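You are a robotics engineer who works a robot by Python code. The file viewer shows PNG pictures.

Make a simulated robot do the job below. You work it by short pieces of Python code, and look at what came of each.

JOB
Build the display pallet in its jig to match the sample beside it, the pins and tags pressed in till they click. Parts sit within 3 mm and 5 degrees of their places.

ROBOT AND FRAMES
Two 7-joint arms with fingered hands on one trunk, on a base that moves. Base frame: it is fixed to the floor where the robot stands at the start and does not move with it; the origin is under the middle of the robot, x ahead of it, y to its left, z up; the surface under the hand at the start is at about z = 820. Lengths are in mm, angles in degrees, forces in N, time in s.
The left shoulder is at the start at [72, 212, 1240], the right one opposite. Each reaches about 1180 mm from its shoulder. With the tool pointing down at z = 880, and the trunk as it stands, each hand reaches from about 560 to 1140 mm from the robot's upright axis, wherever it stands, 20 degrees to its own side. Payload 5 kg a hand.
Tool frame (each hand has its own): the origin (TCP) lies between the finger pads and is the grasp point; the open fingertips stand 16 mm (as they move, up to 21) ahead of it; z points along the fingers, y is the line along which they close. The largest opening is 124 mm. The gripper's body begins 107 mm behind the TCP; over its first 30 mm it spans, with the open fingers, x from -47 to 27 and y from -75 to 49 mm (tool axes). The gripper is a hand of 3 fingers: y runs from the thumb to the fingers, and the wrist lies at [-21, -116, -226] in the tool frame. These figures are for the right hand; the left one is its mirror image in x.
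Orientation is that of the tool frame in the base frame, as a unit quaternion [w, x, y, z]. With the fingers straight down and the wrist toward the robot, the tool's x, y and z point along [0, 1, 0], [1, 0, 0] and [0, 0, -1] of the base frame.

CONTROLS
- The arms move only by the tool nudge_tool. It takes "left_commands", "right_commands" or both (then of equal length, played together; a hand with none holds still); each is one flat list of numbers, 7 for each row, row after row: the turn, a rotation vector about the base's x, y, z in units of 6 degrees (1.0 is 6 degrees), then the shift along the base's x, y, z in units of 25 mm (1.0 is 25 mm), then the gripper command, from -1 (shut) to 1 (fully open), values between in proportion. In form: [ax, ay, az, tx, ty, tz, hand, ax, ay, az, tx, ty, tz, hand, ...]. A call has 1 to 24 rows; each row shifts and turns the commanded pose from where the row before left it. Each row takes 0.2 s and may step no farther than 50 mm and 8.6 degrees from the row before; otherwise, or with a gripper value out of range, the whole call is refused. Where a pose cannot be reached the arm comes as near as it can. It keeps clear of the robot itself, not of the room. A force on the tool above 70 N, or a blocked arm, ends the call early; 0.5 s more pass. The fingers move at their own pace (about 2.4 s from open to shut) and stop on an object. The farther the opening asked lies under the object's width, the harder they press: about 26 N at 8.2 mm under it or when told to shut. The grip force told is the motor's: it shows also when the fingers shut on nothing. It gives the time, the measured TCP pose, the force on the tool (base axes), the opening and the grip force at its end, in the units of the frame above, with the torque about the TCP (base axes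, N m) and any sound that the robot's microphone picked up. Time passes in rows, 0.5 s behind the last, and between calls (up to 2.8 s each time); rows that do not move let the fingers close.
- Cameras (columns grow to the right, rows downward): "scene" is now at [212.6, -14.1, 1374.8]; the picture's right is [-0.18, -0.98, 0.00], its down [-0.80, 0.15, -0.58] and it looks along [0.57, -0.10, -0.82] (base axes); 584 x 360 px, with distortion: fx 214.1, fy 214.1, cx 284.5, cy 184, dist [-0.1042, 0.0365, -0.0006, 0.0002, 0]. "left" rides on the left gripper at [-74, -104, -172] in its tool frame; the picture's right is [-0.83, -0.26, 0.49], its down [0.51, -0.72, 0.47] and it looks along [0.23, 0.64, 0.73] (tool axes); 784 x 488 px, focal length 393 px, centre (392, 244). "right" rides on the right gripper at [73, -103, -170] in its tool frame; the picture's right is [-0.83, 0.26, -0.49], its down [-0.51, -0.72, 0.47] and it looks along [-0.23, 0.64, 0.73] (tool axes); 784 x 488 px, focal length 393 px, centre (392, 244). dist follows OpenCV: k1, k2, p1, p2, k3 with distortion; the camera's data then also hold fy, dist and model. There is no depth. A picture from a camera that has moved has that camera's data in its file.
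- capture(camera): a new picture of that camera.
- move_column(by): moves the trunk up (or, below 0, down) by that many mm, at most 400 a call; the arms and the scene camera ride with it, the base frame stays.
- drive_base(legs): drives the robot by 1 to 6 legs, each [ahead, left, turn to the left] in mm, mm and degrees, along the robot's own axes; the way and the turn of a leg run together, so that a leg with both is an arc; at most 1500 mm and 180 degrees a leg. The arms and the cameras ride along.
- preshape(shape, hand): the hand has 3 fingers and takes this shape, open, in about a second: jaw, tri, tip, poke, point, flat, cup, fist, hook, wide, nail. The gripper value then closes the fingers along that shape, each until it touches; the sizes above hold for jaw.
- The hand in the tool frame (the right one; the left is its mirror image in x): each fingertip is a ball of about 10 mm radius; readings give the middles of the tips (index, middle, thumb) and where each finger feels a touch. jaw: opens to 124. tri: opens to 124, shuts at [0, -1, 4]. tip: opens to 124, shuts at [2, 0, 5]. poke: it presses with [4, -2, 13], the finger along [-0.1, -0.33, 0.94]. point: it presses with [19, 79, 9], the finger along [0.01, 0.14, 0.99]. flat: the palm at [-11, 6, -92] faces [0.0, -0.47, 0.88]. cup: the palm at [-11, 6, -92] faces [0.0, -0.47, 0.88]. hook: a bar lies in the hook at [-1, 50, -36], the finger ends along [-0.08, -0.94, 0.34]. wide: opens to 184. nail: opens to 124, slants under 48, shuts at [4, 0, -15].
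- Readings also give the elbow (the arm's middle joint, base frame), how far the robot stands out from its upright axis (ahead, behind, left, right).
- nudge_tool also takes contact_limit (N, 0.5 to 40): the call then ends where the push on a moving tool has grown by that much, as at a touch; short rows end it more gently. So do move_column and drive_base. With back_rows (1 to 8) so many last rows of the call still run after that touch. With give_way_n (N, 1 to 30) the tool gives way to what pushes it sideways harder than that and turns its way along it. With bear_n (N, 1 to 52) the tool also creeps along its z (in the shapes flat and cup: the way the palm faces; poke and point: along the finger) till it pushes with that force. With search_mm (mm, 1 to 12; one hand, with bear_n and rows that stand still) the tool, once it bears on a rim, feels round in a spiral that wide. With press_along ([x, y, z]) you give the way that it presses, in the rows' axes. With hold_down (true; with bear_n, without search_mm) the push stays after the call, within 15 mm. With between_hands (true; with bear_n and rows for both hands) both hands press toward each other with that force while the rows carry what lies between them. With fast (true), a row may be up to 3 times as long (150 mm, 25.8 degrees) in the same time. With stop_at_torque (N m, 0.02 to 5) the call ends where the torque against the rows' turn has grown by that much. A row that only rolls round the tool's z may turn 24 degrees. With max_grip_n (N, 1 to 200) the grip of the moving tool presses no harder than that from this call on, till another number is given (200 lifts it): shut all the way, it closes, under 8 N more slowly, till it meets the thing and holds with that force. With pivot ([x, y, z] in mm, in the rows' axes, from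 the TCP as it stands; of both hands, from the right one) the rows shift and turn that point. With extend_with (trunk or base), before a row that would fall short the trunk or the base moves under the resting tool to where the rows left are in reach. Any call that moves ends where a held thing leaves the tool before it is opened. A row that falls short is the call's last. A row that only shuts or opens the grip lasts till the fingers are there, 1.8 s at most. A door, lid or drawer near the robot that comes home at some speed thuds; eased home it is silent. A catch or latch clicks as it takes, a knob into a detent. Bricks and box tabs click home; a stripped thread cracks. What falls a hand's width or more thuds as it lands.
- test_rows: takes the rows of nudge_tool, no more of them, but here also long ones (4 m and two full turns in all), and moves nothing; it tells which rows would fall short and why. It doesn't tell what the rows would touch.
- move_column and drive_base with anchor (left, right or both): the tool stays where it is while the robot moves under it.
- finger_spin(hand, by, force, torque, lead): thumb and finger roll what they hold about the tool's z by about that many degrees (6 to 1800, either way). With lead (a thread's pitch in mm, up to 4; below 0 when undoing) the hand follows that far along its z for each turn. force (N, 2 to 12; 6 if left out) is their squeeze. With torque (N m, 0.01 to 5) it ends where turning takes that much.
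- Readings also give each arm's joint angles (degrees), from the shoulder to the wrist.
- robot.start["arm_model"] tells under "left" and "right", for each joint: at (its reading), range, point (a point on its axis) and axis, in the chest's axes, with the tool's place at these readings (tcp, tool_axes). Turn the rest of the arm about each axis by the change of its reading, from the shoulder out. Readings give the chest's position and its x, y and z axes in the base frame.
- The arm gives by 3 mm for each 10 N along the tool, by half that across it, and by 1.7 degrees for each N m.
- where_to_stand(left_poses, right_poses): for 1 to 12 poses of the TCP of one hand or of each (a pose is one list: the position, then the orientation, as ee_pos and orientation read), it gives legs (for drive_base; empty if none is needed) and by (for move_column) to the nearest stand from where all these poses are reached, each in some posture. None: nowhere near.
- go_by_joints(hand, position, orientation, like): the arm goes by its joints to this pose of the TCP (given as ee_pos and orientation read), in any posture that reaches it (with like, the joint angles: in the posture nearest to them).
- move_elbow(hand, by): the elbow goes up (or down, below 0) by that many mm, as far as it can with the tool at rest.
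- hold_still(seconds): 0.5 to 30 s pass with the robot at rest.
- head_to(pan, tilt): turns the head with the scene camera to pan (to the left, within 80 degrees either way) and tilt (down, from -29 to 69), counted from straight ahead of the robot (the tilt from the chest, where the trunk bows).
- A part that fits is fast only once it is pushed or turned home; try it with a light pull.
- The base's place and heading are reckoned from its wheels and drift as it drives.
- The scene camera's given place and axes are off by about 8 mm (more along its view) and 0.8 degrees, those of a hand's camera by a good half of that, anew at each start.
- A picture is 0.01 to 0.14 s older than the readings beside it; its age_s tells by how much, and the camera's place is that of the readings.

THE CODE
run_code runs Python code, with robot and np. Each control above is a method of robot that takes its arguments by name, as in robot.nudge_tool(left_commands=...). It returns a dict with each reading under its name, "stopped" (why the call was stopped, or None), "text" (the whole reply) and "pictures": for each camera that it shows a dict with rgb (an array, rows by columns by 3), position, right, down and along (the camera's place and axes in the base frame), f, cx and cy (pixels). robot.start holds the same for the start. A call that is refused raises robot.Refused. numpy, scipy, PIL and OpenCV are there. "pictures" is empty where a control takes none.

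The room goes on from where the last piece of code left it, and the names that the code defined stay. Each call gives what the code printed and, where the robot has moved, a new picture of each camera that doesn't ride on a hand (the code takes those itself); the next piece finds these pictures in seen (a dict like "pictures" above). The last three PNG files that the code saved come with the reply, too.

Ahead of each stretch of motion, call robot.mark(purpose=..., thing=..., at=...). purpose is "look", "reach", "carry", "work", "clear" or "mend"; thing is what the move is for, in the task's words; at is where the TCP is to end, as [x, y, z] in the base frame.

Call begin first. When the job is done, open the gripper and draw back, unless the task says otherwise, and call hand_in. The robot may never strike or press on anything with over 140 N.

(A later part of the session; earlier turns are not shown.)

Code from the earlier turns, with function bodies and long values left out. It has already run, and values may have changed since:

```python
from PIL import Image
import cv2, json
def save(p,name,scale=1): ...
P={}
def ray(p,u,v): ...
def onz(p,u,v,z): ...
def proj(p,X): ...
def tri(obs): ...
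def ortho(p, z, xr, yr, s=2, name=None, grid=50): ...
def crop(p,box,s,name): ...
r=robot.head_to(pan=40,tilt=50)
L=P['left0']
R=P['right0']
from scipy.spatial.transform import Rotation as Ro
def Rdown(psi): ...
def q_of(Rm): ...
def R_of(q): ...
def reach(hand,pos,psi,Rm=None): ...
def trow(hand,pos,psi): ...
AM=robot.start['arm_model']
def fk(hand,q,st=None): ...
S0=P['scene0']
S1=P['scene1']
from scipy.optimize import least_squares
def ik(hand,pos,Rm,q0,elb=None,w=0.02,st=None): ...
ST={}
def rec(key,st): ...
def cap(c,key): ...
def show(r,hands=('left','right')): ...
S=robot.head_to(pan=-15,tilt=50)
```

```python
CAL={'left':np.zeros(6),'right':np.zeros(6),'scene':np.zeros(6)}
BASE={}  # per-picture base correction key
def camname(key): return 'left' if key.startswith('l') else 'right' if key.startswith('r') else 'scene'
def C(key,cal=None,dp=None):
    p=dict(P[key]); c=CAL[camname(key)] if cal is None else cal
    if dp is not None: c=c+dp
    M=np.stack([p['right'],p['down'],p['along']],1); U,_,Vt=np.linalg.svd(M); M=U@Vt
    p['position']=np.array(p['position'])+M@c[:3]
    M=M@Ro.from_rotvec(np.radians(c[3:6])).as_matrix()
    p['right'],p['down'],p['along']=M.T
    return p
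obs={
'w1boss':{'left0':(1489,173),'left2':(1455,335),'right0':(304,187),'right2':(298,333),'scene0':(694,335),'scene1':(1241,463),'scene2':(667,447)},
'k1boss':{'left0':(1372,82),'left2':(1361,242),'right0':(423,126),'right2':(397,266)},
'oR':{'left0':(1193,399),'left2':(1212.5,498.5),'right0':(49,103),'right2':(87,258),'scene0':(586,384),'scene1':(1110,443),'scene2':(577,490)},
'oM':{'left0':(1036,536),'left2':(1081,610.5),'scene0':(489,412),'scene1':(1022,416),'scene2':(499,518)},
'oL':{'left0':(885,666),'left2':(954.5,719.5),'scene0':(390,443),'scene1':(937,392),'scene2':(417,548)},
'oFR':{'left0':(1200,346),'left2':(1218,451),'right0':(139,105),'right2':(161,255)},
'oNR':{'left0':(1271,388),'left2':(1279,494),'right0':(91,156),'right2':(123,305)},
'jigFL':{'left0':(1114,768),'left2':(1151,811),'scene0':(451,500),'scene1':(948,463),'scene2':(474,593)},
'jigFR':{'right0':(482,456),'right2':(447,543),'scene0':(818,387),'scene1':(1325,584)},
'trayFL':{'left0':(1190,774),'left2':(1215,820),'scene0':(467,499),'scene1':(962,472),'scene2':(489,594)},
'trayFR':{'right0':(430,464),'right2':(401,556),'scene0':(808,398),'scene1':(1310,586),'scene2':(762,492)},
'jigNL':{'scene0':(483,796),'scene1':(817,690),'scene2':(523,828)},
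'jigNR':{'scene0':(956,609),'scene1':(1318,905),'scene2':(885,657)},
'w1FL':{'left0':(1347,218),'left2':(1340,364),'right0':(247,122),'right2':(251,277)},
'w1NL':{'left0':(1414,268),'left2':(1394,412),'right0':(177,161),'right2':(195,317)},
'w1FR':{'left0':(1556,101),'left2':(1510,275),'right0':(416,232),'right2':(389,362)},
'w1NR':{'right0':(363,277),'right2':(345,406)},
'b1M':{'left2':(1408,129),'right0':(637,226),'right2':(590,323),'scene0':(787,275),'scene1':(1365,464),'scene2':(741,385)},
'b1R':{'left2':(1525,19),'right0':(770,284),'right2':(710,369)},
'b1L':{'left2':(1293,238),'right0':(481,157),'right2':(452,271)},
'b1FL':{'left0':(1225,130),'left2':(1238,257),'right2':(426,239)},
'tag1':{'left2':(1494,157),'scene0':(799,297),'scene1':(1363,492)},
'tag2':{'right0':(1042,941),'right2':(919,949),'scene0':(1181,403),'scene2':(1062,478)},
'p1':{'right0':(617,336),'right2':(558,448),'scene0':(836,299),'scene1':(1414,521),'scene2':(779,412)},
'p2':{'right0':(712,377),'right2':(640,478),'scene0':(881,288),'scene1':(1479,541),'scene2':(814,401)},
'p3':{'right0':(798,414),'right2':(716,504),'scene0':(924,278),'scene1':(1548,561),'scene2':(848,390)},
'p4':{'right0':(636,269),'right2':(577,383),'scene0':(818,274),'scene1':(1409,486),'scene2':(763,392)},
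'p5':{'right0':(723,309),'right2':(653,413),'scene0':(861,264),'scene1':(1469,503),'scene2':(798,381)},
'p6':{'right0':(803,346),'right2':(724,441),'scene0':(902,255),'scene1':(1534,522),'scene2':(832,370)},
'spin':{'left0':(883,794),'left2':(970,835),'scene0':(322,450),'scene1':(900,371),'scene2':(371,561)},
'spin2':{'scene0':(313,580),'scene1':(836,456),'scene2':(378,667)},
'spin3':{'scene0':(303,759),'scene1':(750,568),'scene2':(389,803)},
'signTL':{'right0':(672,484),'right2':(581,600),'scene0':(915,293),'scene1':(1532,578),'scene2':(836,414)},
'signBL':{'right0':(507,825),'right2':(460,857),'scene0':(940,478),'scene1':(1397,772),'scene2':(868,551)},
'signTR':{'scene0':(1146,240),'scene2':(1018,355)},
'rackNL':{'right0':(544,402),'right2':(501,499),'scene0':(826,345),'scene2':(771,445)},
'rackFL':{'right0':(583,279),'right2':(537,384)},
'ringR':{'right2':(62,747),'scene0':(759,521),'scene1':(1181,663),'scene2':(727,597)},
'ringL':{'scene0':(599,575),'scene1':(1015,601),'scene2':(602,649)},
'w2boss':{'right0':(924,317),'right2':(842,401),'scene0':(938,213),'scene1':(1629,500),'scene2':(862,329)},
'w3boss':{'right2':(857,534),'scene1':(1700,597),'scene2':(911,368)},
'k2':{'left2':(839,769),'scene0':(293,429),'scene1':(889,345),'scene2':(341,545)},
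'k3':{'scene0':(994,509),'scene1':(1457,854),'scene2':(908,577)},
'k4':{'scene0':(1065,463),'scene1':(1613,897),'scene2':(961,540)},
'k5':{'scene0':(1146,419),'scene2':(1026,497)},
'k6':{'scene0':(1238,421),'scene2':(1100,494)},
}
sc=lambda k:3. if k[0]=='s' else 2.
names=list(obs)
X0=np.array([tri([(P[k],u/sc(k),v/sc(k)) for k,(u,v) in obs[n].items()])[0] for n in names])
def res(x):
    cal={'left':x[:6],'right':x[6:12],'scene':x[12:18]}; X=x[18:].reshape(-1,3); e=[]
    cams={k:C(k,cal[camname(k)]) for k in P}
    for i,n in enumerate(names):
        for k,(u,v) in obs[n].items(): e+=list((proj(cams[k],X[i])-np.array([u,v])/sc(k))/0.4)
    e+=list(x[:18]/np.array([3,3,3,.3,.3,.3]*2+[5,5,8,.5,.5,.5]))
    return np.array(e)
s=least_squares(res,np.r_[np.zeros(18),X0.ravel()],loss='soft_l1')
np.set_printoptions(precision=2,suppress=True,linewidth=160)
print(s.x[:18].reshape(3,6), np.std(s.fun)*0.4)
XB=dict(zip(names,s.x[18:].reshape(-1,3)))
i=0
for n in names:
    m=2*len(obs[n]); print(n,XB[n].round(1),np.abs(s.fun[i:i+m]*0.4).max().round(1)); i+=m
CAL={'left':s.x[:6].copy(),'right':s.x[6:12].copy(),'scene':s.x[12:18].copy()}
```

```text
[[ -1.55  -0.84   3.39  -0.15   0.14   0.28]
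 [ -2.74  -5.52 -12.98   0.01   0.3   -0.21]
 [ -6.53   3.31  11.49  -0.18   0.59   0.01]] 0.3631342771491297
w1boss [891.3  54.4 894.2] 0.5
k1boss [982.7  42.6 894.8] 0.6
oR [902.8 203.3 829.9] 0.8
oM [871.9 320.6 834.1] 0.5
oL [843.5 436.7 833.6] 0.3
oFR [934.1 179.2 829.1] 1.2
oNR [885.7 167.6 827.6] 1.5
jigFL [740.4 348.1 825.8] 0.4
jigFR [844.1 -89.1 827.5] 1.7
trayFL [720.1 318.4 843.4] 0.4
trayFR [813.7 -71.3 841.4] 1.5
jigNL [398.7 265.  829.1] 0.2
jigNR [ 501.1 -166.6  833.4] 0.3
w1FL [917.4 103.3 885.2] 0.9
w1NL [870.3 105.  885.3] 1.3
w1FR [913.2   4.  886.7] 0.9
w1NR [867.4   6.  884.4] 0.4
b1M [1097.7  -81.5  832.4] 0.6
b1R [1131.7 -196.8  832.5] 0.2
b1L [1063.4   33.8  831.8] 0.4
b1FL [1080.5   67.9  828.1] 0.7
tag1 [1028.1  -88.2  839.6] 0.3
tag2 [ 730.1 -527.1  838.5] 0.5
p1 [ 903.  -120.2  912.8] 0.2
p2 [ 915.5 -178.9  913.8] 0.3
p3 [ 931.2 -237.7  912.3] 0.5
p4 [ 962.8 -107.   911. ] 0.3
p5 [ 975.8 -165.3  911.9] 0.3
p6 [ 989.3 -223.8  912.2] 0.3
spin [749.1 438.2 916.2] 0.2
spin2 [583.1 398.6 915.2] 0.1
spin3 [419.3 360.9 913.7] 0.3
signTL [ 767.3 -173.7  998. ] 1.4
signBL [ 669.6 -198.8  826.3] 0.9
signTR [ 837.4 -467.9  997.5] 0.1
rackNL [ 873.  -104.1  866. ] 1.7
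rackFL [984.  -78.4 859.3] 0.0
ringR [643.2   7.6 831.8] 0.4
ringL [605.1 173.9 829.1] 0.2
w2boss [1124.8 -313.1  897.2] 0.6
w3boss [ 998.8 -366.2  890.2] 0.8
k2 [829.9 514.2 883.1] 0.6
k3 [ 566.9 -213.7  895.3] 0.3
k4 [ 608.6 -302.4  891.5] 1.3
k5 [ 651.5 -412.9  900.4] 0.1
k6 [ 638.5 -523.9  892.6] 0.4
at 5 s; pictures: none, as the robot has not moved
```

```python
TH=np.radians(13.5); TC=np.array([623.,90.])
def T2B(u,v,z=None):
    xy=TC+np.array([np.cos(TH)*u-np.sin(TH)*v,np.sin(TH)*u+np.cos(TH)*v]); return xy if z is None else np.r_[xy,z]
def B2T(X):
    d=np.array(X[:2])-TC; return np.r_[np.cos(TH)*d[0]+np.sin(TH)*d[1],-np.sin(TH)*d[0]+np.cos(TH)*d[1],X[2:]]
c2=C('scene2')
print('blue2 holes',B2T(onz(c2,893/3,335/3,831)),B2T(onz(c2,930/3,362/3,831)),B2T(onz(C('right2'),896/2,536/2,831)))
print('table corners',[B2T(onz(c2,u/3,v/3,821)).round() for u,v in[(1150,543),(93,568),(925,315)]],'wheel',onz(c2,925/3,1050/3,100))
for n in['signTL','signTR','signBL','w2boss','w3boss','k5','k6','tag2']:print(n,B2T(XB[n]))
def rot(ax,a):
    a=np.atleast_1d(a); K=np.array([[0,-ax[2],ax[1]],[ax[2],0,-ax[0]],[-ax[1],ax[0],0]])
    return np.eye(3)+np.sin(a)[:,None,None]*K+(1-np.cos(a))[:,None,None]*(K@K)
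def ang(ax,p,q):
    p=p-np.outer(p@ax,ax) if p.ndim>1 else p-(p@ax)*ax; q=q-np.outer(q@ax,ax) if q.ndim>1 else q-(q@ax)*ax
    return np.arctan2(np.cross(p,q)@ax,np.sum(p*q,-1))
def dec3(a1,a2,a3,Rs):
    # R = rot(a1)rot(a2)rot(a3), two solutions
    t=Rs@a3; d=a1@a2; al=(d*(a2@a3)-t@a1)/(d*d-1); be=(d*(t@a1)-a2@a3)/(d*d-1); cr=np.cross(a1,a2)
    g2=(1-al**2-be**2-2*al*be*d)/(cr@cr); g=np.sqrt(np.clip(g2,0,None)); out=[]
    for sg in(1,-1):
        c=np.outer(al,a1)+np.outer(be,a2)+np.outer(sg*g,cr)
        q2=ang(a2,a3,c); q1=ang(a1,c,t)
        Rr=np.transpose(rot(a1,q1)@rot(a2,q2),(0,2,1))@Rs
        w=np.cross(a3,a2); q3=ang(a3,w,Rr@w); out.append(np.stack([q1,q2,q3],1))
    return out
SW=np.radians(np.arange(-180,180,3.))
def aik(hand,pos,Rm,chest=None):
    pc,Rc=(np.array(S['chest position']),np.array(S['chest axes']).T) if chest is None else chest
    m=AM[hand]; A=np.array(m['axis']);A/=np.linalg.norm(A,axis=1)[:,None]; Pt=np.array(m['point']); at=np.array(m['at']); lo,hi=np.array(m['range']).T
    Rt=Rc.T@Rm@np.linalg.inv(np.array(m['tool_axes']).T); W=Rc.T@(np.array(pos)-pc)+Rt@(Pt[5]-np.array(m['tcp'])); Sh=Pt[1]
    q4s=np.radians(np.arange(lo[3],hi[3]+.01,.25)-at[3]); Ws=rot(A[3],q4s)@(Pt[5]-Pt[3])+Pt[3]-Sh; ds=np.linalg.norm(Ws,axis=1); D=np.linalg.norm(W-Sh)
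    k=np.argmax(ds)
    if D>ds[k] or D<ds[-1]: return np.zeros((0,7)),np.zeros((0,3)),None
    q4=np.interp(-D,-ds[k:],q4s[k:]); R4=rot(A[3],q4)[0]; w0=R4@(Pt[5]-Pt[3])+Pt[3]-Sh; n=(W-Sh)/D
    R0=Ro.align_vectors([n],[w0/np.linalg.norm(w0)])[0].as_matrix(); Rs=rot(n,SW)@R0
    E=(Rs@(Pt[3]-Sh)+Sh)@Rc.T+pc; Rw=np.transpose(Rs@R4,(0,2,1))@Rt; Q=[];EE=[]
    for a in dec3(A[0],A[1],A[2],Rs):
        for b in dec3(A[4],A[5],A[6],Rw):
            q=np.degrees(np.c_[a,np.full(len(SW),q4),b])+at; q=(q+180)%360-180
            ok=np.all((q>=lo)&(q<=hi),1); Q.append(q[ok]);EE.append(E[ok])
    return np.vstack(Q),np.vstack(EE),Rc@W+pc
def margin(hand,Q):
    lo,hi=np.array(AM[hand]['range']).T; return np.minimum(Q-lo,hi-Q).min(1)
Q,E,W=aik('right',S['right_ee_pos'],R_of(S['right_orientation'])); i=np.argmin(np.abs(Q-S['right_joint angles']).sum(1)); print(Q[i],E[i],S['right_joint angles'])
def chest_at(u0,v0,hd,f=1):
    # f=1 trunk up, f=0 as at the start; table frame
    a=np.radians(27.1+(8.2-27.1)*f); x=57.2+(-7.4-57.2)*f; z=1248.7+128.9*f
    Rz=Ro.from_euler('z',hd,degrees=True).as_matrix(); return np.array([u0,v0,0])+Rz@[x,0,z], Rz@Ro.from_euler('y',a).as_matrix()
tasks=[('right','tag2',(-40,-625,832),[0,45,90]),('right','tag1',(352,-268,832),[60,90]),('left','tag1',(352,-268,832),[-60,-90]),('right','ringR',(0,-85,840),[0,90]),
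('left','rodB',(405,155,828),[0]),('left','rodT',(-38,0,836),[0]),('left','k2',(300,364,870),[0,-45]),('left','k1',(339,-130,870),[0,-90]),
('right','w2',(394,-509,870),[-30,60]),('right','w3',(259,-531,870),[15,105]),('right','b2',(310,-600,826),[90]),('right','b1',(421,-278,826),[0]),('left','b1',(421,-278,826),[0]),
('right','near R',(-120,-170,875),[0,90]),('right','near M',(-120,0,875),[0,90]),('left','near L',(-120,170,875),[0,-90]),('right','near L',(-120,170,900),[0,90]),('right','boardL',(0,170,900),[90]),('right','k3',(-125,-282,870),[0,45,90]),('right','pin',(285,-390,910),[0,90])]
for u0,v0,hd,f in[(-440,-130,0,1),(-480,-130,0,1),(-520,-130,0,.5),(-560,-130,0,0)]:
    print('==',u0,v0,hd,f); ch=chest_at(u0,v0,hd,f); out=''
    for h,n,pos,ps in tasks:
        out+=' | %s %s:'%(h[0],n)
        for psi in ps:
            Q,E,W=aik(h,pos,Rdown(psi),ch)
            if len(Q): Q,E=Q[Q[:,5]<0],E[Q[:,5]<0]
            if len(Q): mg=margin(h,Q); i=np.argmax(mg); out+=' %d:m%d e%d-%d'%(psi,mg[i],E[:,2].min(),E[:,2].max())
            else: out+=' %d:NO'%psi
    print(out)
```

```text
blue2 holes [ 438.23 -608.02  831.  ] [ 325.23 -620.71  831.  ] [ 316.98 -618.11  831.  ]
table corners [array([-199., -665.,  821.]), array([504., 728., 821.]), array([ 487., -717.,  821.])] wheel [  93.54 -154.42  100.  ]
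signTL [  78.75 -290.05  997.96]
signTR [  78.26 -592.53  997.5 ]
signBL [ -22.11 -291.74  826.29]
w2boss [ 393.81 -509.06  897.23]
w3boss [ 258.89 -531.35  890.23]
k5 [ -89.72 -495.6   900.41]
k6 [-128.21 -600.52  892.63]
tag2 [ -39.91 -625.01  838.49]
[  76.38   52.1   -57.44  113.67 -126.49   87.06 -127.63] [ 310.92 -570.25 1275.32] [77.7, 52.5, -59.2, 113.5, -125.9, 86.2, -127.1]
== -440 -130 0 1
 | r tag2: 0:m23 e895-1497 45:m34 e902-1475 90:m45 e960-1487 | r tag1: 60:m57 e1001-1365 90:m48 e1056-1329 | l tag1: -60:m34 e1031-1339 -90:m26 e1100-1272 | r ringR: 0:m20 e895-1410 90:m30 e898-1422 | l rodB: 0:m63 e988-1374 | l rodT: 0:m9 e915-1345 | l k2: 0:m61 e970-1474 -45:m62 e1021-1394 | l k1: 0:m47 e967-1429 -90:m43 e1050-1341 | r w2: -30:m56 e993-1407 60:m43 e1091-1339 | r w3: 15:m51 e944-1483 105:m38 e1058-1373 | r b2: 90:m29 e1124-1270 | r b1: 0:m52 e996-1367 | l b1: 0:m23 e1062-1320 | r near R: 0:m1 e923-1358 90:m10 e898-1395 | r near M: 0:m15 e895-1450 90:m18 e895-1464 | l near L: 0:NO -90:m16 e930-1537 | r near L: 0:m10 e914-1368 90:m31 e912-1513 | r boardL: 90:m32 e937-1500 | r k3: 0:NO 45:m1 e926-1335 90:m10 e903-1484 | r pin: 0:m43 e940-1486 90:m49 e1021-1431
== -480 -130 0 1
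 | r tag2: 0:m26 e895-1499 45:m38 e907-1489 90:m49 e965-1480 | r tag1: 60:m52 e1034-1344 90:m32 e1113-1287 | l tag1: -60:m29 e1073-1306 -90:NO | r ringR: 0:m24 e895-1426 90:m35 e904-1418 | l rodB: 0:m58 e1018-1356 | l rodT: 0:m12 e904-1358 | l k2: 0:m68 e991-1451 -45:m54 e1053-1371 | l k1: 0:m45 e989-1417 -90:m38 e1096-1335 | r w2: -30:m58 e1021-1390 60:m24 e1161-1283 | r w3: 15:m57 e961-1473 105:m35 e1093-1337 | r b2: 90:NO | r b1: 0:m48 e1028-1346 | l b1: 0:m16 e1118-1275 | r near R: 0:m4 e911-1377 90:m15 e895-1413 | r near M: 0:m17 e894-1477 90:m22 e896-1466 | l near L: 0:m2 e918-1484 -90:m20 e928-1519 | r near L: 0:m13 e919-1397 90:m32 e918-1516 | r boardL: 90:m32 e949-1497 | r k3: 0:m1 e930-1338 45:m5 e911-1460 90:m14 e900-1490 | r pin: 0:m50 e956-1462 90:m47 e1052-1409
== -520 -130 0 0.5
 | r tag2: 0:m21 e831-1499 45:m33 e848-1491 90:m45 e922-1472 | r tag1: 60:m54 e982-1330 90:m39 e1053-1277 | l tag1: -60:m31 e1017-1294 -90:m19 e1122-1222 | r ringR: 0:m19 e830-1436 90:m31 e845-1413 | l rodB: 0:m61 e965-1339 | l rodT: 0:m7 e829-1371 | l k2: 0:m65 e942-1434 -45:m58 e1003-1383 | l k1: 0:m46 e940-1403 -90:m39 e1045-1318 | r w2: -30:m55 e972-1375 60:m31 e1100-1276 | r w3: 15:m54 e910-1453 105:m33 e1049-1326 | r b2: 90:NO | r b1: 0:m50 e974-1327 | l b1: 0:m19 e1055-1267 | r near R: 0:NO 90:m10 e830-1423 | r near M: 0:m13 e829-1497 90:m18 e834-1485 | l near L: 0:NO -90:m17 e880-1531 | r near L: 0:m13 e865-1423 90:m32 e865-1522 | r boardL: 90:m32 e900-1498 | r k3: 0:NO 45:m0 e832-1461 90:m10 e842-1484 | r pin: 0:m48 e909-1442 90:m45 e1007-1384
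== -560 -130 0 0
 | r tag2: 0:m18 e772-1494 45:m30 e801-1483 90:m42 e895-1459 | r tag1: 60:m56 e936-1307 90:m42 e1006-1255 | l tag1: -60:m32 e971-1276 -90:m22 e1064-1192 | r ringR: 0:m16 e771-1462 90:m28 e793-1403 | l rodB: 0:m62 e919-1321 | l rodT: 0:m3 e760-1368 | l k2: 0:m63 e899-1405 -45:m56 e960-1360 | l k1: 0:m46 e898-1381 -90:m40 e1003-1291 | r w2: -30:m52 e931-1349 60:m34 e1055-1254 | r w3: 15:m52 e866-1432 105:m30 e1020-1304 | r b2: 90:m19 e1093-1180 | r b1: 0:m51 e929-1307 | l b1: 0:m21 e1005-1252 | r near R: 0:NO 90:m8 e782-1415 | r near M: 0:m10 e772-1519 90:m15 e781-1488 | l near L: 0:NO -90:m14 e839-1520 | r near L: 0:m13 e818-1443 90:m30 e819-1519 | r boardL: 90:m32 e857-1484 | r k3: 0:NO 45:NO 90:m7 e798-1482 | r pin: 0:m47 e868-1421 90:m42 e972-1361
at 5 s; pictures: none, as the robot has not moved
```

```python
print('green foot',onz(c2,1440/3,760/3,0),B2T(onz(c2,1440/3,760/3,0)), onz(C('scene0'),1560/3,780/3,0))
print(tri([(c2,1420/3,758/3),(C('scene0'),1535/3,770/3)]))
for z in(600,800,1000):print(z,B2T(onz(c2,1705/3,310/3,z)))
print('table leg',B2T(onz(c2,1008/3,750/3,0)), 'base now',B2T([-2.7,-.1,0]))
crop(P['scene2'],(400,60,584,300),5,'a.png')
```

```text
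green foot [  267.7  -1642.87     0.  ] [ -750.02 -1602.05     0.  ] [  263.39 -1629.9      0.  ]
(array([  292.49, -1631.59,   -33.83]), [1.6, 1.6])
600 [ -245.53 -3075.44   600.  ]
800 [ -303.54 -2404.24   800.  ]
1000 [ -361.55 -1733.03  1000.  ]
table leg [-155.13 -636.91    0.  ] base now [-629.45   58.46    0.  ]
at 5 s; pictures: a.png
```

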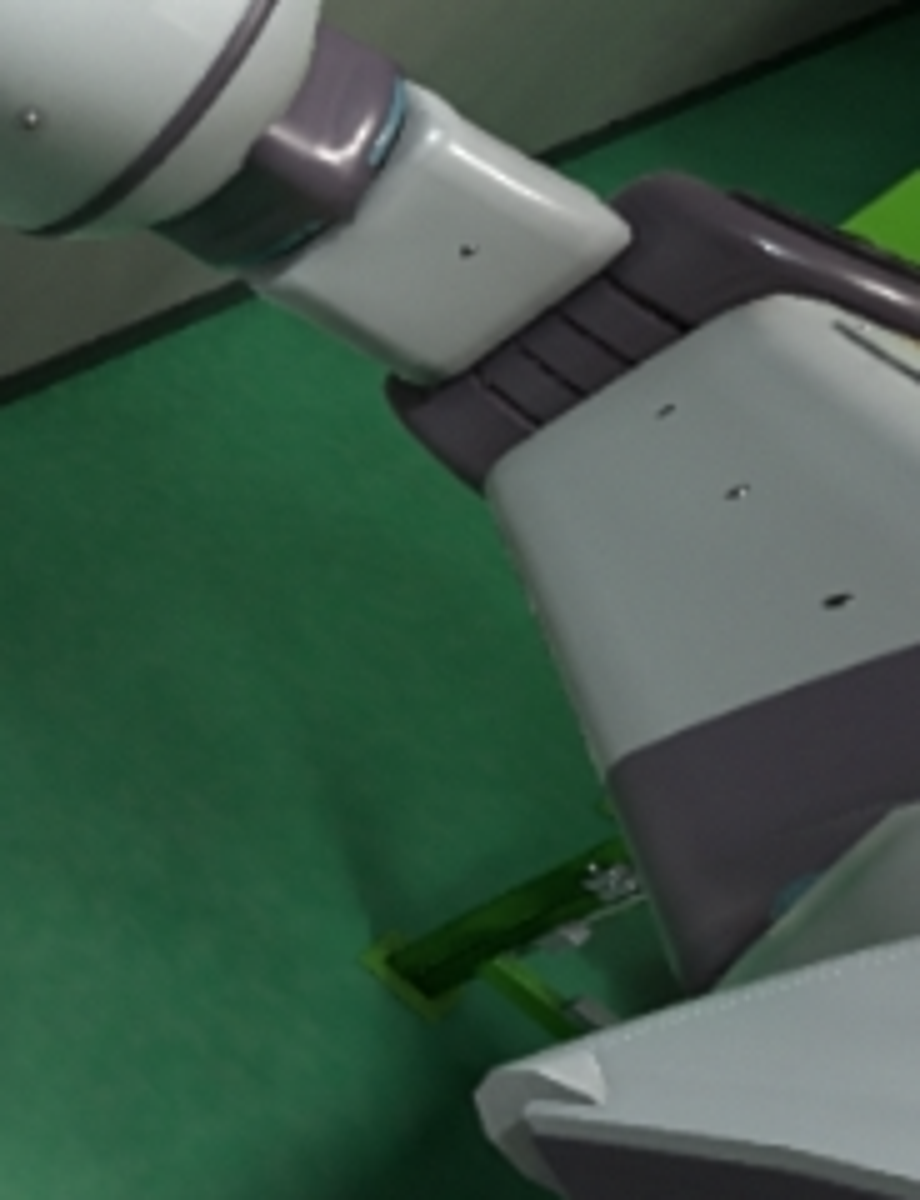

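```python
robot.mark(purpose='reach',thing='black block (stand square to the table)',at=[945,-243,1188])
S=robot.drive_base(legs=[[201,-216,13.4]]); show(S); print(S['robot x, y, heading'],B2T(S['robot x, y, heading'][:2]),S['chest position'],S['stands out'])
S=robot.head_to(pan=-5,tilt=56)
save(cap('scene','scene3'),'a.png',3);save(cap('left','left3'),'b.png',2);save(cap('right','right3'),'c.png',2)
```

```text
t=8.0 stopped=None
 left pos [847.8, 363.2, 1219.3] psi 13.1 tilt 0.3 F [-0.4, 0.2, -0.6] T [-0.05, -0.02, 0.02] w 123.6 g 0.1 q [56.1, 43.0, -15.6, 99.9, 44.6, -97.3, 18.3] elbow [392.4, 393.2, 1164.9]
 right pos [939.1, -245.6, 1191.5] psi 13.1 tilt 0.0 F [0.2, 0.1, 1.4] T [-0.02, 0.0, -0.03] w 123.8 g 0.1 q [77.7, 52.5, -59.2, 113.6, -125.9, 86.2, -127.1] elbow [653.2, -677.2, 1280.1]
[226.2, -185.3, 13.0] [-450.1  -175.06] [209.5, -190.1, 1378.2] [829.0, 260.0, 624.0, 664.0]
at 9 s; pictures: scene, a.png, b.png, c.png
```

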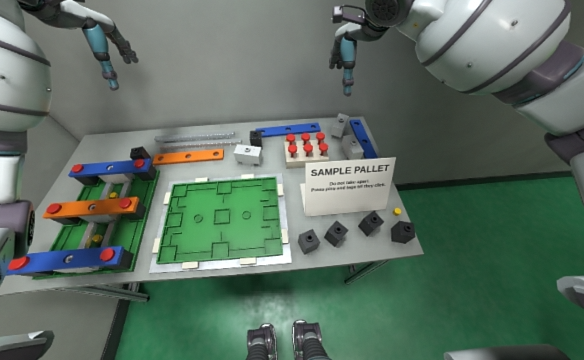

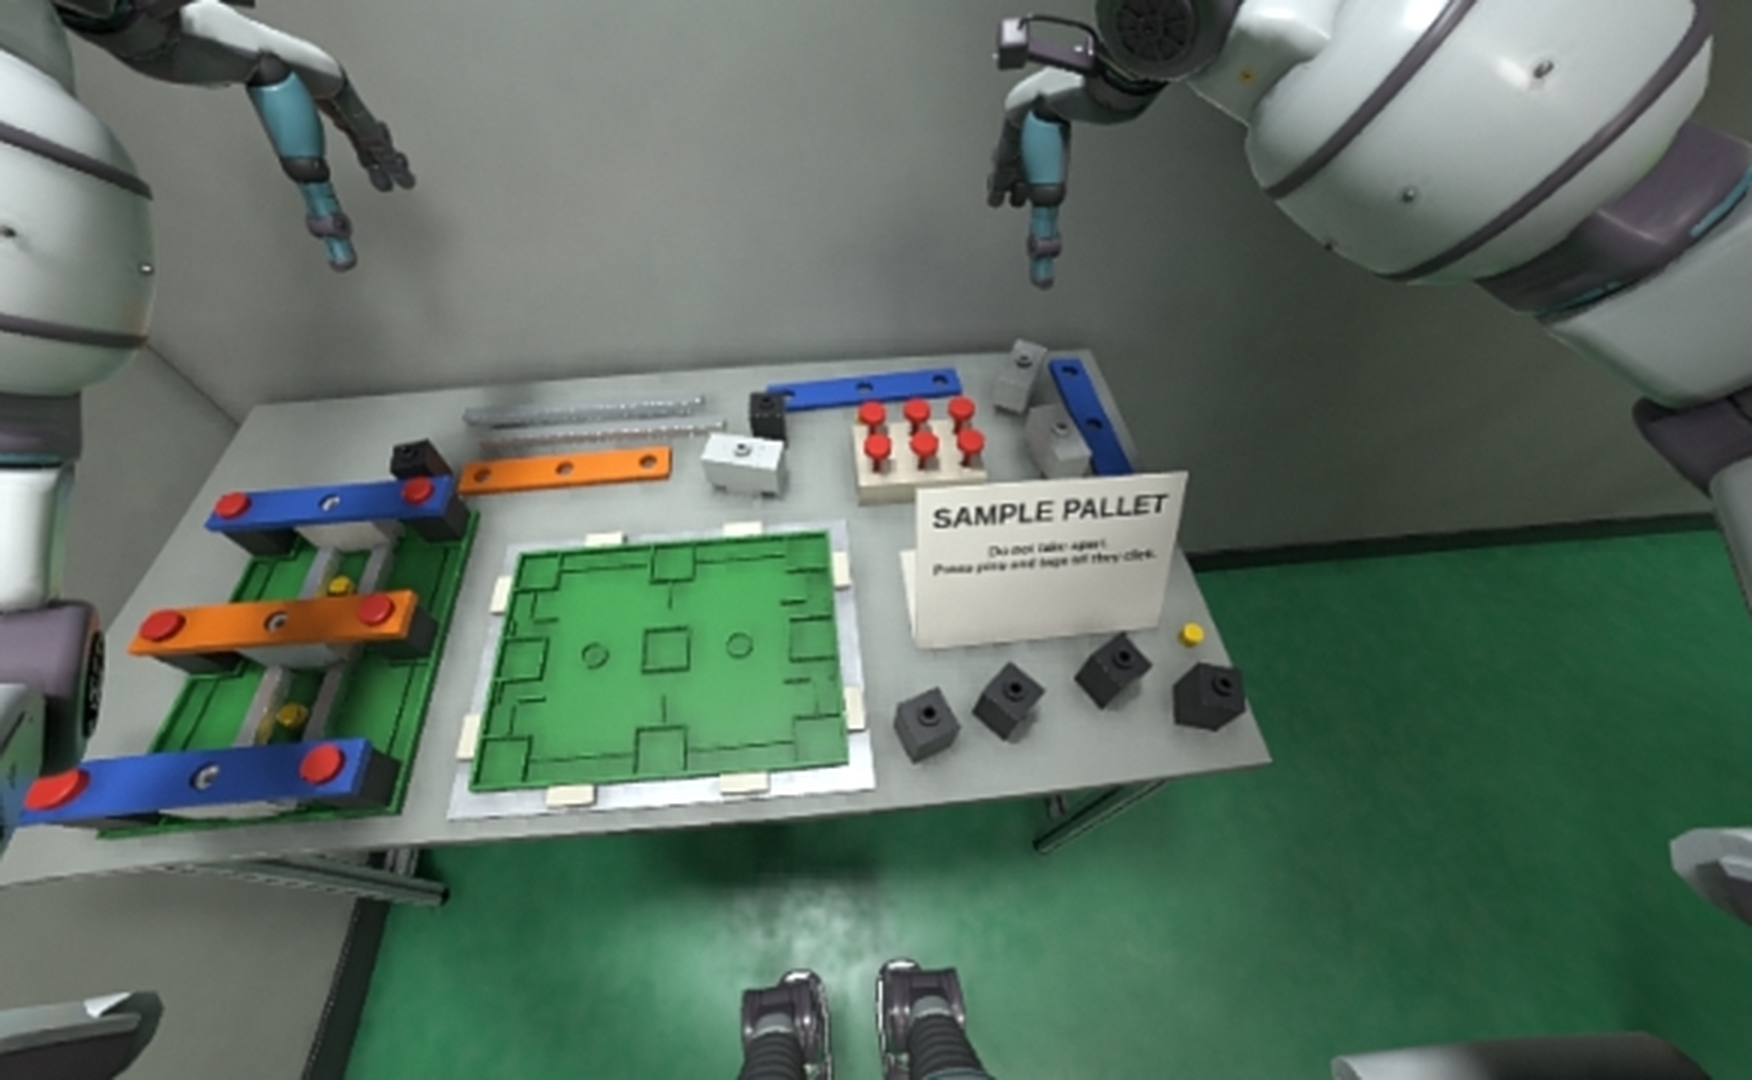

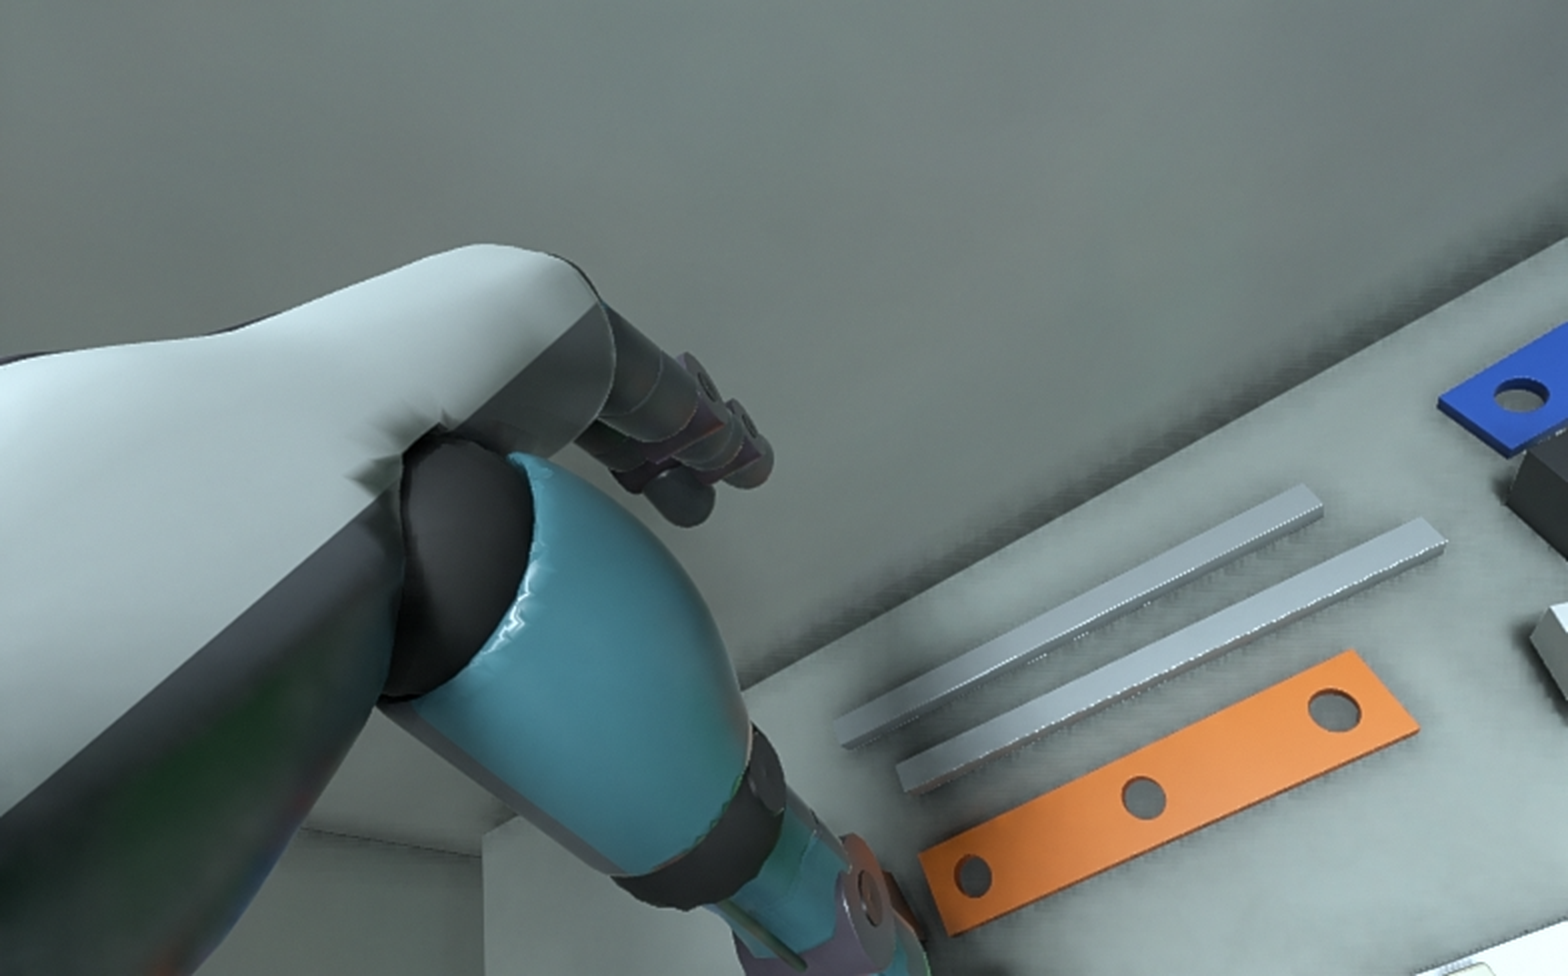

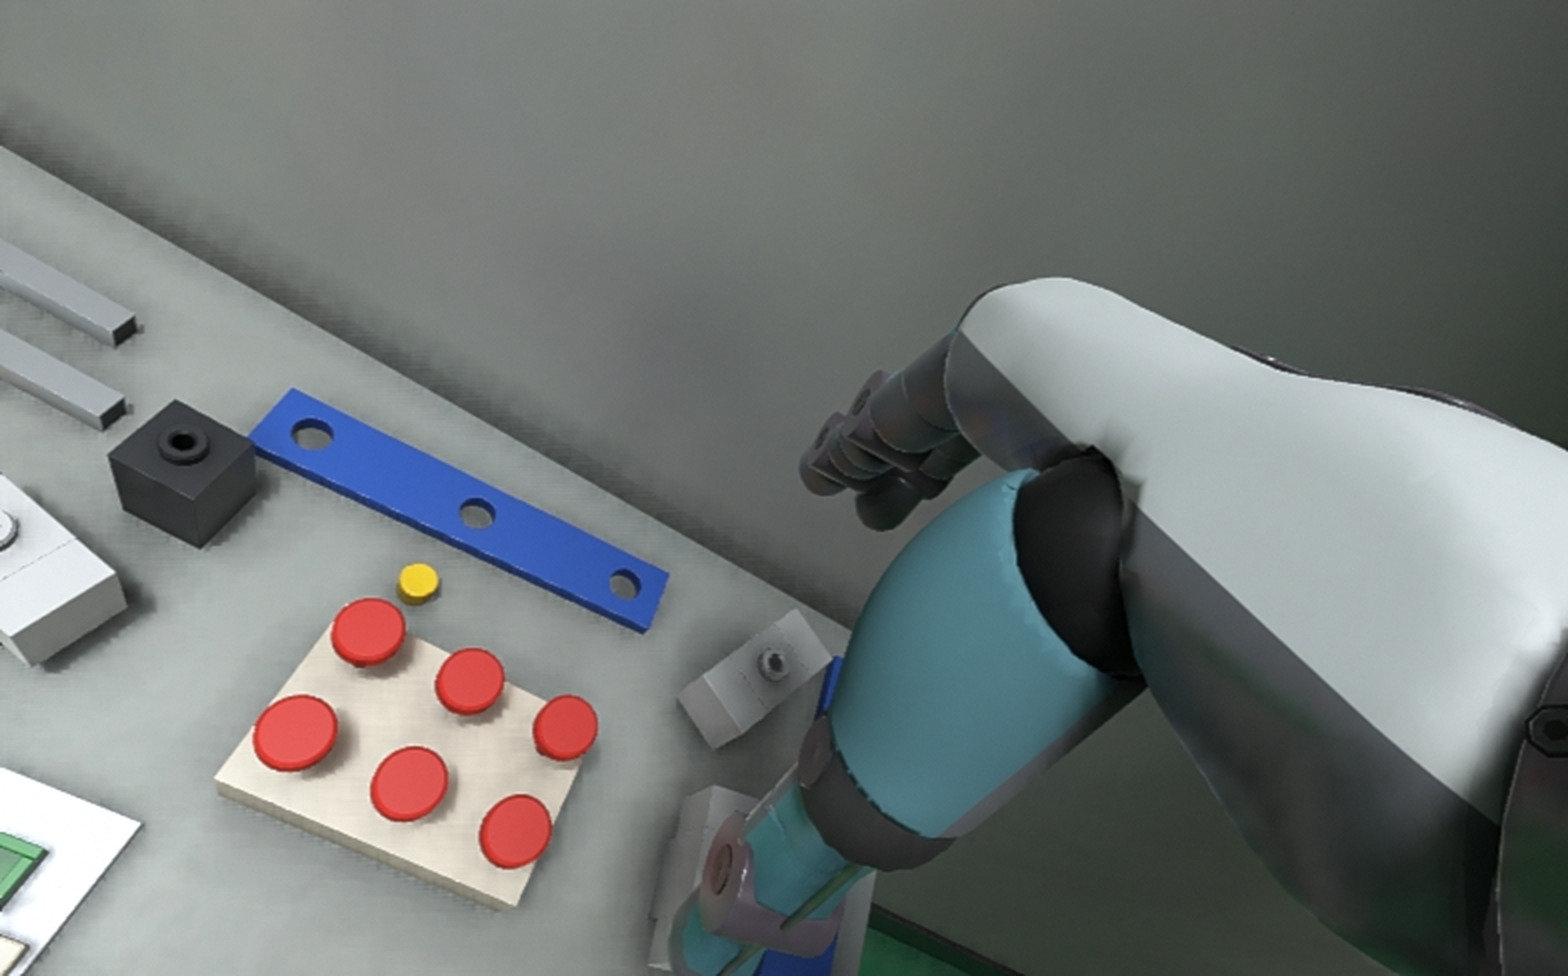

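```python
def TB(X):
    X=np.asarray(X,float); return np.stack([TC[0]+np.cos(TH)*X[...,0]-np.sin(TH)*X[...,1],TC[1]+np.sin(TH)*X[...,0]+np.cos(TH)*X[...,1],X[...,2]],-1)
def ortho(key,z,ur,vr,s=2,name=None,grid=50,gain=1,gamma=1):
    p=C(key)
    us=ur[1]-(np.arange(int((ur[1]-ur[0])*s))+.5)/s; vs=vr[1]-(np.arange(int((vr[1]-vr[0])*s))+.5)/s
    U,V=np.meshgrid(us,vs,indexing='ij')
    uv=(proj(p,TB(np.stack([U,V,np.full_like(U,z)],-1)))-0.5).astype(np.float32)
    im=cv2.remap(p['rgb'],uv[...,0],uv[...,1],cv2.INTER_CUBIC)
    im=np.ascontiguousarray(np.clip(255*(im/255.*gain)**gamma,0,255).astype(np.uint8))
    if grid:
        ov=im.copy()
        for x in range(int(np.ceil(ur[0]/grid))*grid,int(ur[1])+1,grid):
            r=int(round((ur[1]-x)*s)); cv2.line(ov,(0,r),(im.shape[1],r),(255,0,255),1)
            for I in(im,ov):cv2.putText(I,str(x),(2,r-2),0,0.45,(255,255,0),1)
        for y in range(int(np.ceil(vr[0]/grid))*grid,int(vr[1])+1,grid):
            c=int(round((vr[1]-y)*s)); cv2.line(ov,(c,0),(c,im.shape[0]),(255,0,255),1)
            for I in(im,ov):cv2.putText(I,str(y),(c+2,12),0,0.45,(255,255,0),1)
        im=cv2.addWeighted(im,0.7,ov,0.3,0)
    if name: Image.fromarray(im).save(name)
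    return im
ortho('scene3',885,(-200,0),(-680,-220),3,'a.png',gamma=0.5)
ortho('scene3',835,(-200,200),(-250,250),3,'b.png')
ortho('right3',831,(150,500),(-620,-80),2.5,'c.png');
```

```text
at 9 s; pictures: a.png, b.png, c.png
```

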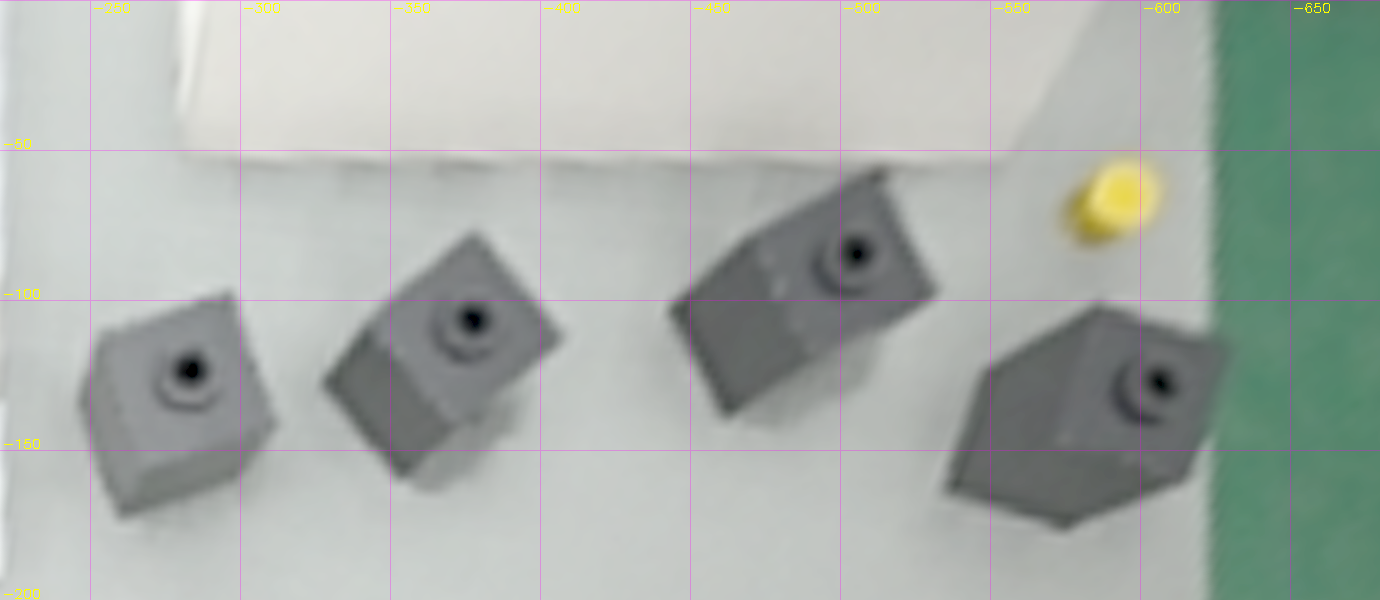

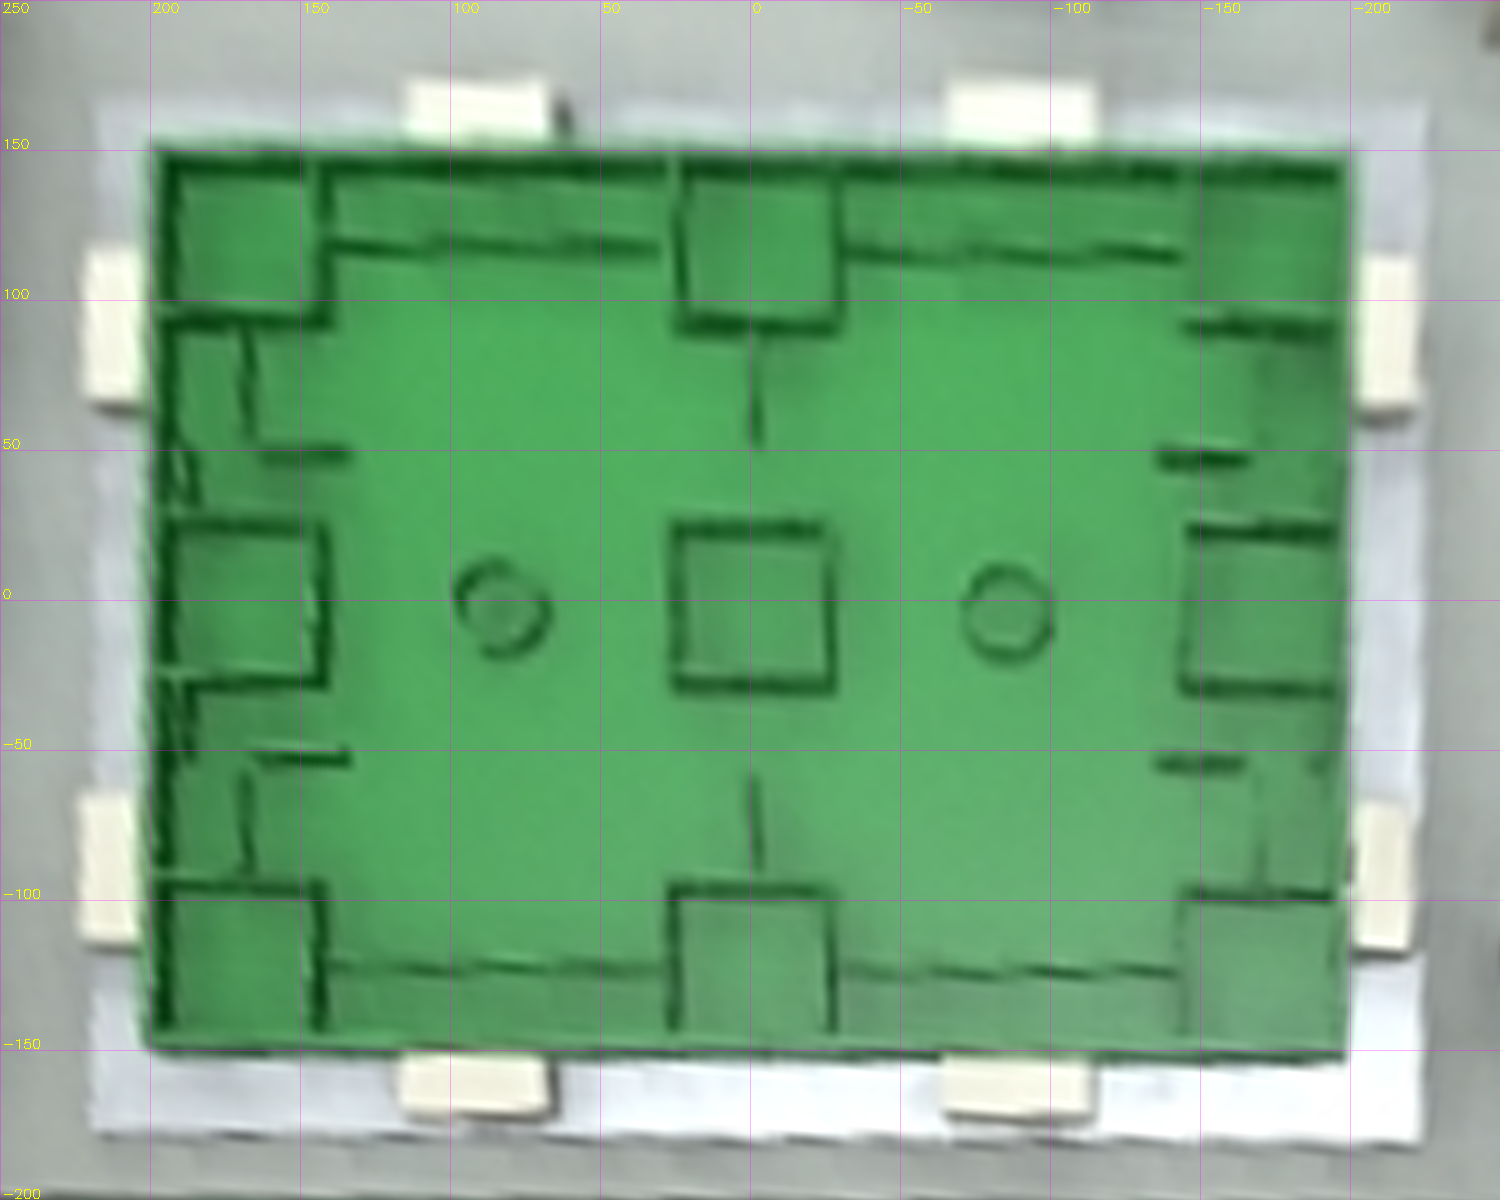

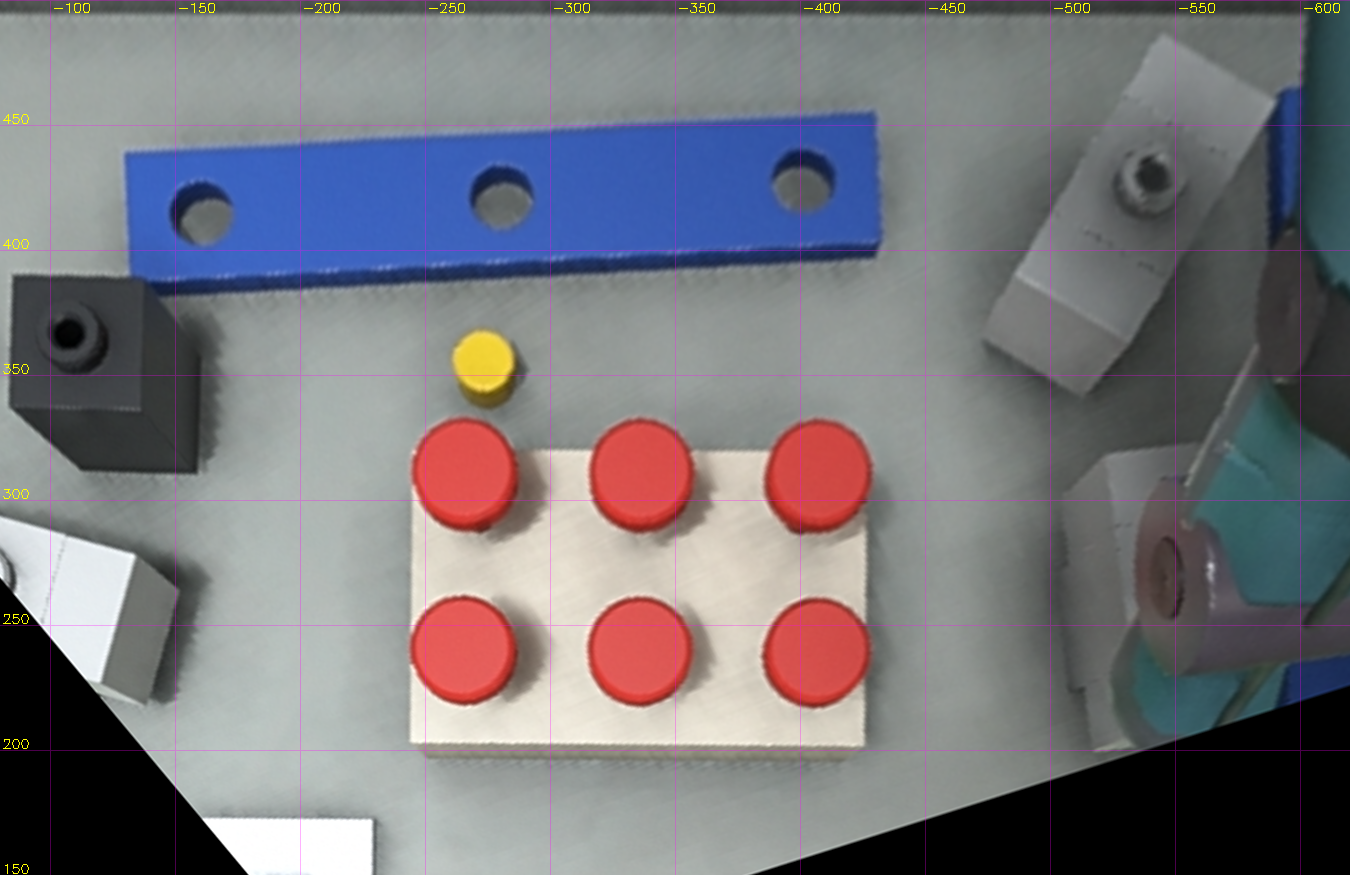

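```python
THd=np.degrees(TH)
def RT(psi,tilt=None):
    Rm=Rdown(psi+THd)
    return Rm
def pick_q(hand,pos,Rm,ez=None,flip=-1):
    Q,E,W=aik(hand,pos,Rm); ok=Q[:,5]*flip>0; Q,E=Q[ok],E[ok]; mg=margin(hand,Q)
    cost=-np.minimum(mg,40)+(0 if ez is None else np.abs(E[:,2]-ez)*0.2); i=np.argmin(cost); return Q[i],E[i],mg[i]
tgt=T2B(-110,-500,1130)
for psi in(116,26):
  for ez in (1200,1300):
    q1,e,mg=pick_q('right',tgt,RT(psi),ez); print(psi,q1,B2T(e),mg)
    q0=np.array(S['right_joint angles'])
    for k in np.linspace(0,1,7):
        t,Rt,pts=fk('right',q0+(q1-q0)*k); print('   ',B2T(t).round(),'z axis',Rt[:,2],'wrist',B2T(pts[5]).round())
```

```text
116 [ 19.01  68.14  -2.16 129.93 115.12 -98.49 -66.55] [-381.07 -834.37 1205.38] 14.07045304809526
    [ 231. -403. 1189.] z axis [-0. -0. -1.] wrist [ 115. -423. 1415.]
    [ 139. -243. 1266.] z axis [-0.47  0.69 -0.55] wrist [  96. -458. 1395.]
    [ 133. -257. 1449.] z axis [-0.41  0.8   0.43] wrist [  73. -493. 1378.]
    [ 228. -406. 1496.] z axis [0.34 0.4  0.85] wrist [  46. -526. 1365.]
    [ 268. -517. 1338.] z axis [0.96 0.04 0.26] wrist [  18. -555. 1357.]
    [ 134. -514. 1155.] z axis [ 0.76  0.01 -0.64] wrist [ -12. -578. 1354.]
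    [-110. -500. 1130.] z axis [ 0.  0. -1.] wrist [ -40. -595. 1356.]
116 [ 27.53  81.06 -17.78 129.93 120.22 -86.07 -73.05] [-390.11 -861.67 1305.75] 14.07045304809526
    [ 231. -403. 1189.] z axis [-0. -0. -1.] wrist [ 115. -423. 1415.]
    [ 133. -263. 1246.] z axis [-0.48  0.65 -0.59] wrist [  95. -469. 1390.]
    [ 123. -264. 1413.] z axis [-0.44  0.84  0.33] wrist [  69. -509. 1371.]
    [ 215. -393. 1468.] z axis [0.28 0.54 0.79] wrist [  41. -543. 1358.]
    [ 258. -510. 1331.] z axis [0.94 0.17 0.29] wrist [  12. -569. 1352.]
    [ 131. -526. 1153.] z axis [ 0.8   0.03 -0.6 ] wrist [ -16. -587. 1352.]
    [-110. -500. 1130.] z axis [ 0.  0. -1.] wrist [ -40. -595. 1356.]
Traceback (most recent call last):
  File "code12", line 12, in <module>
    q1,e,mg=pick_q('right',tgt,RT(psi),ez); print(psi,q1,B2T(e),mg)
            ~~~~~~^^^^^^^^^^^^^^^^^^^^^^^^
  File "code12", line 8, in pick_q
    cost=-np.minimum(mg,40)+(0 if ez is None else np.abs(E[:,2]-ez)*0.2); i=np.argmin(cost); return Q[i],E[i],mg[i]
                                                                            ~~~~~~~~~^^^^^^
ValueError: attempt to get argmin of an empty sequence
at 9 s; pictures: none, as the robot has not moved
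```

```python
tgt=T2B(-95,-500,1110)
q1,e,mg=pick_q('right',tgt,RT(116),1260); print(q1,B2T(e),mg)
robot.mark(purpose='reach',thing='black block',at=T2B(-88,-501,868).tolist())
try:
    S=robot.go_by_joints(hand='right',position=tgt.tolist(),orientation=[float(x) for x in q_of(RT(116))],like=q1.tolist()); show(S); print(S['robot x, y, heading'],S['chest position'])
    save(cap('right','right4'),'c.png',2)
except robot.Refused as e: print('refused',e)
```

```text
[ 25.23  75.04 -15.02 127.82 115.9  -90.1  -71.88] [-378.34 -850.67 1258.32] 16.183450585576225
t=16.3 stopped=None
 left pos [851.4, 361.4, 1220.1] psi 13.1 tilt 0.3 F [0.4, 0.5, -0.2] T [-0.02, 0.02, -0.03] w 124.0 g 0.1 q [56.2, 43.0, -15.6, 99.9, 44.6, -97.4, 18.3] elbow [391.5, 396.8, 1163.5]
 right pos [646.3, -419.2, 1111.2] psi 129.5 tilt 0.1 F [0.2, 0.1, -0.2] T [-0.05, 0.02, 0.0] w 123.9 g 0.0 q [25.5, 75.3, -15.3, 127.7, 116.0, -90.0, -72.1] elbow [450.3, -825.5, 1261.6]
[226.7, -185.7, 13.0] [212.7, -192.1, 1377.3]
at 16 s; pictures: scene, c.png
```

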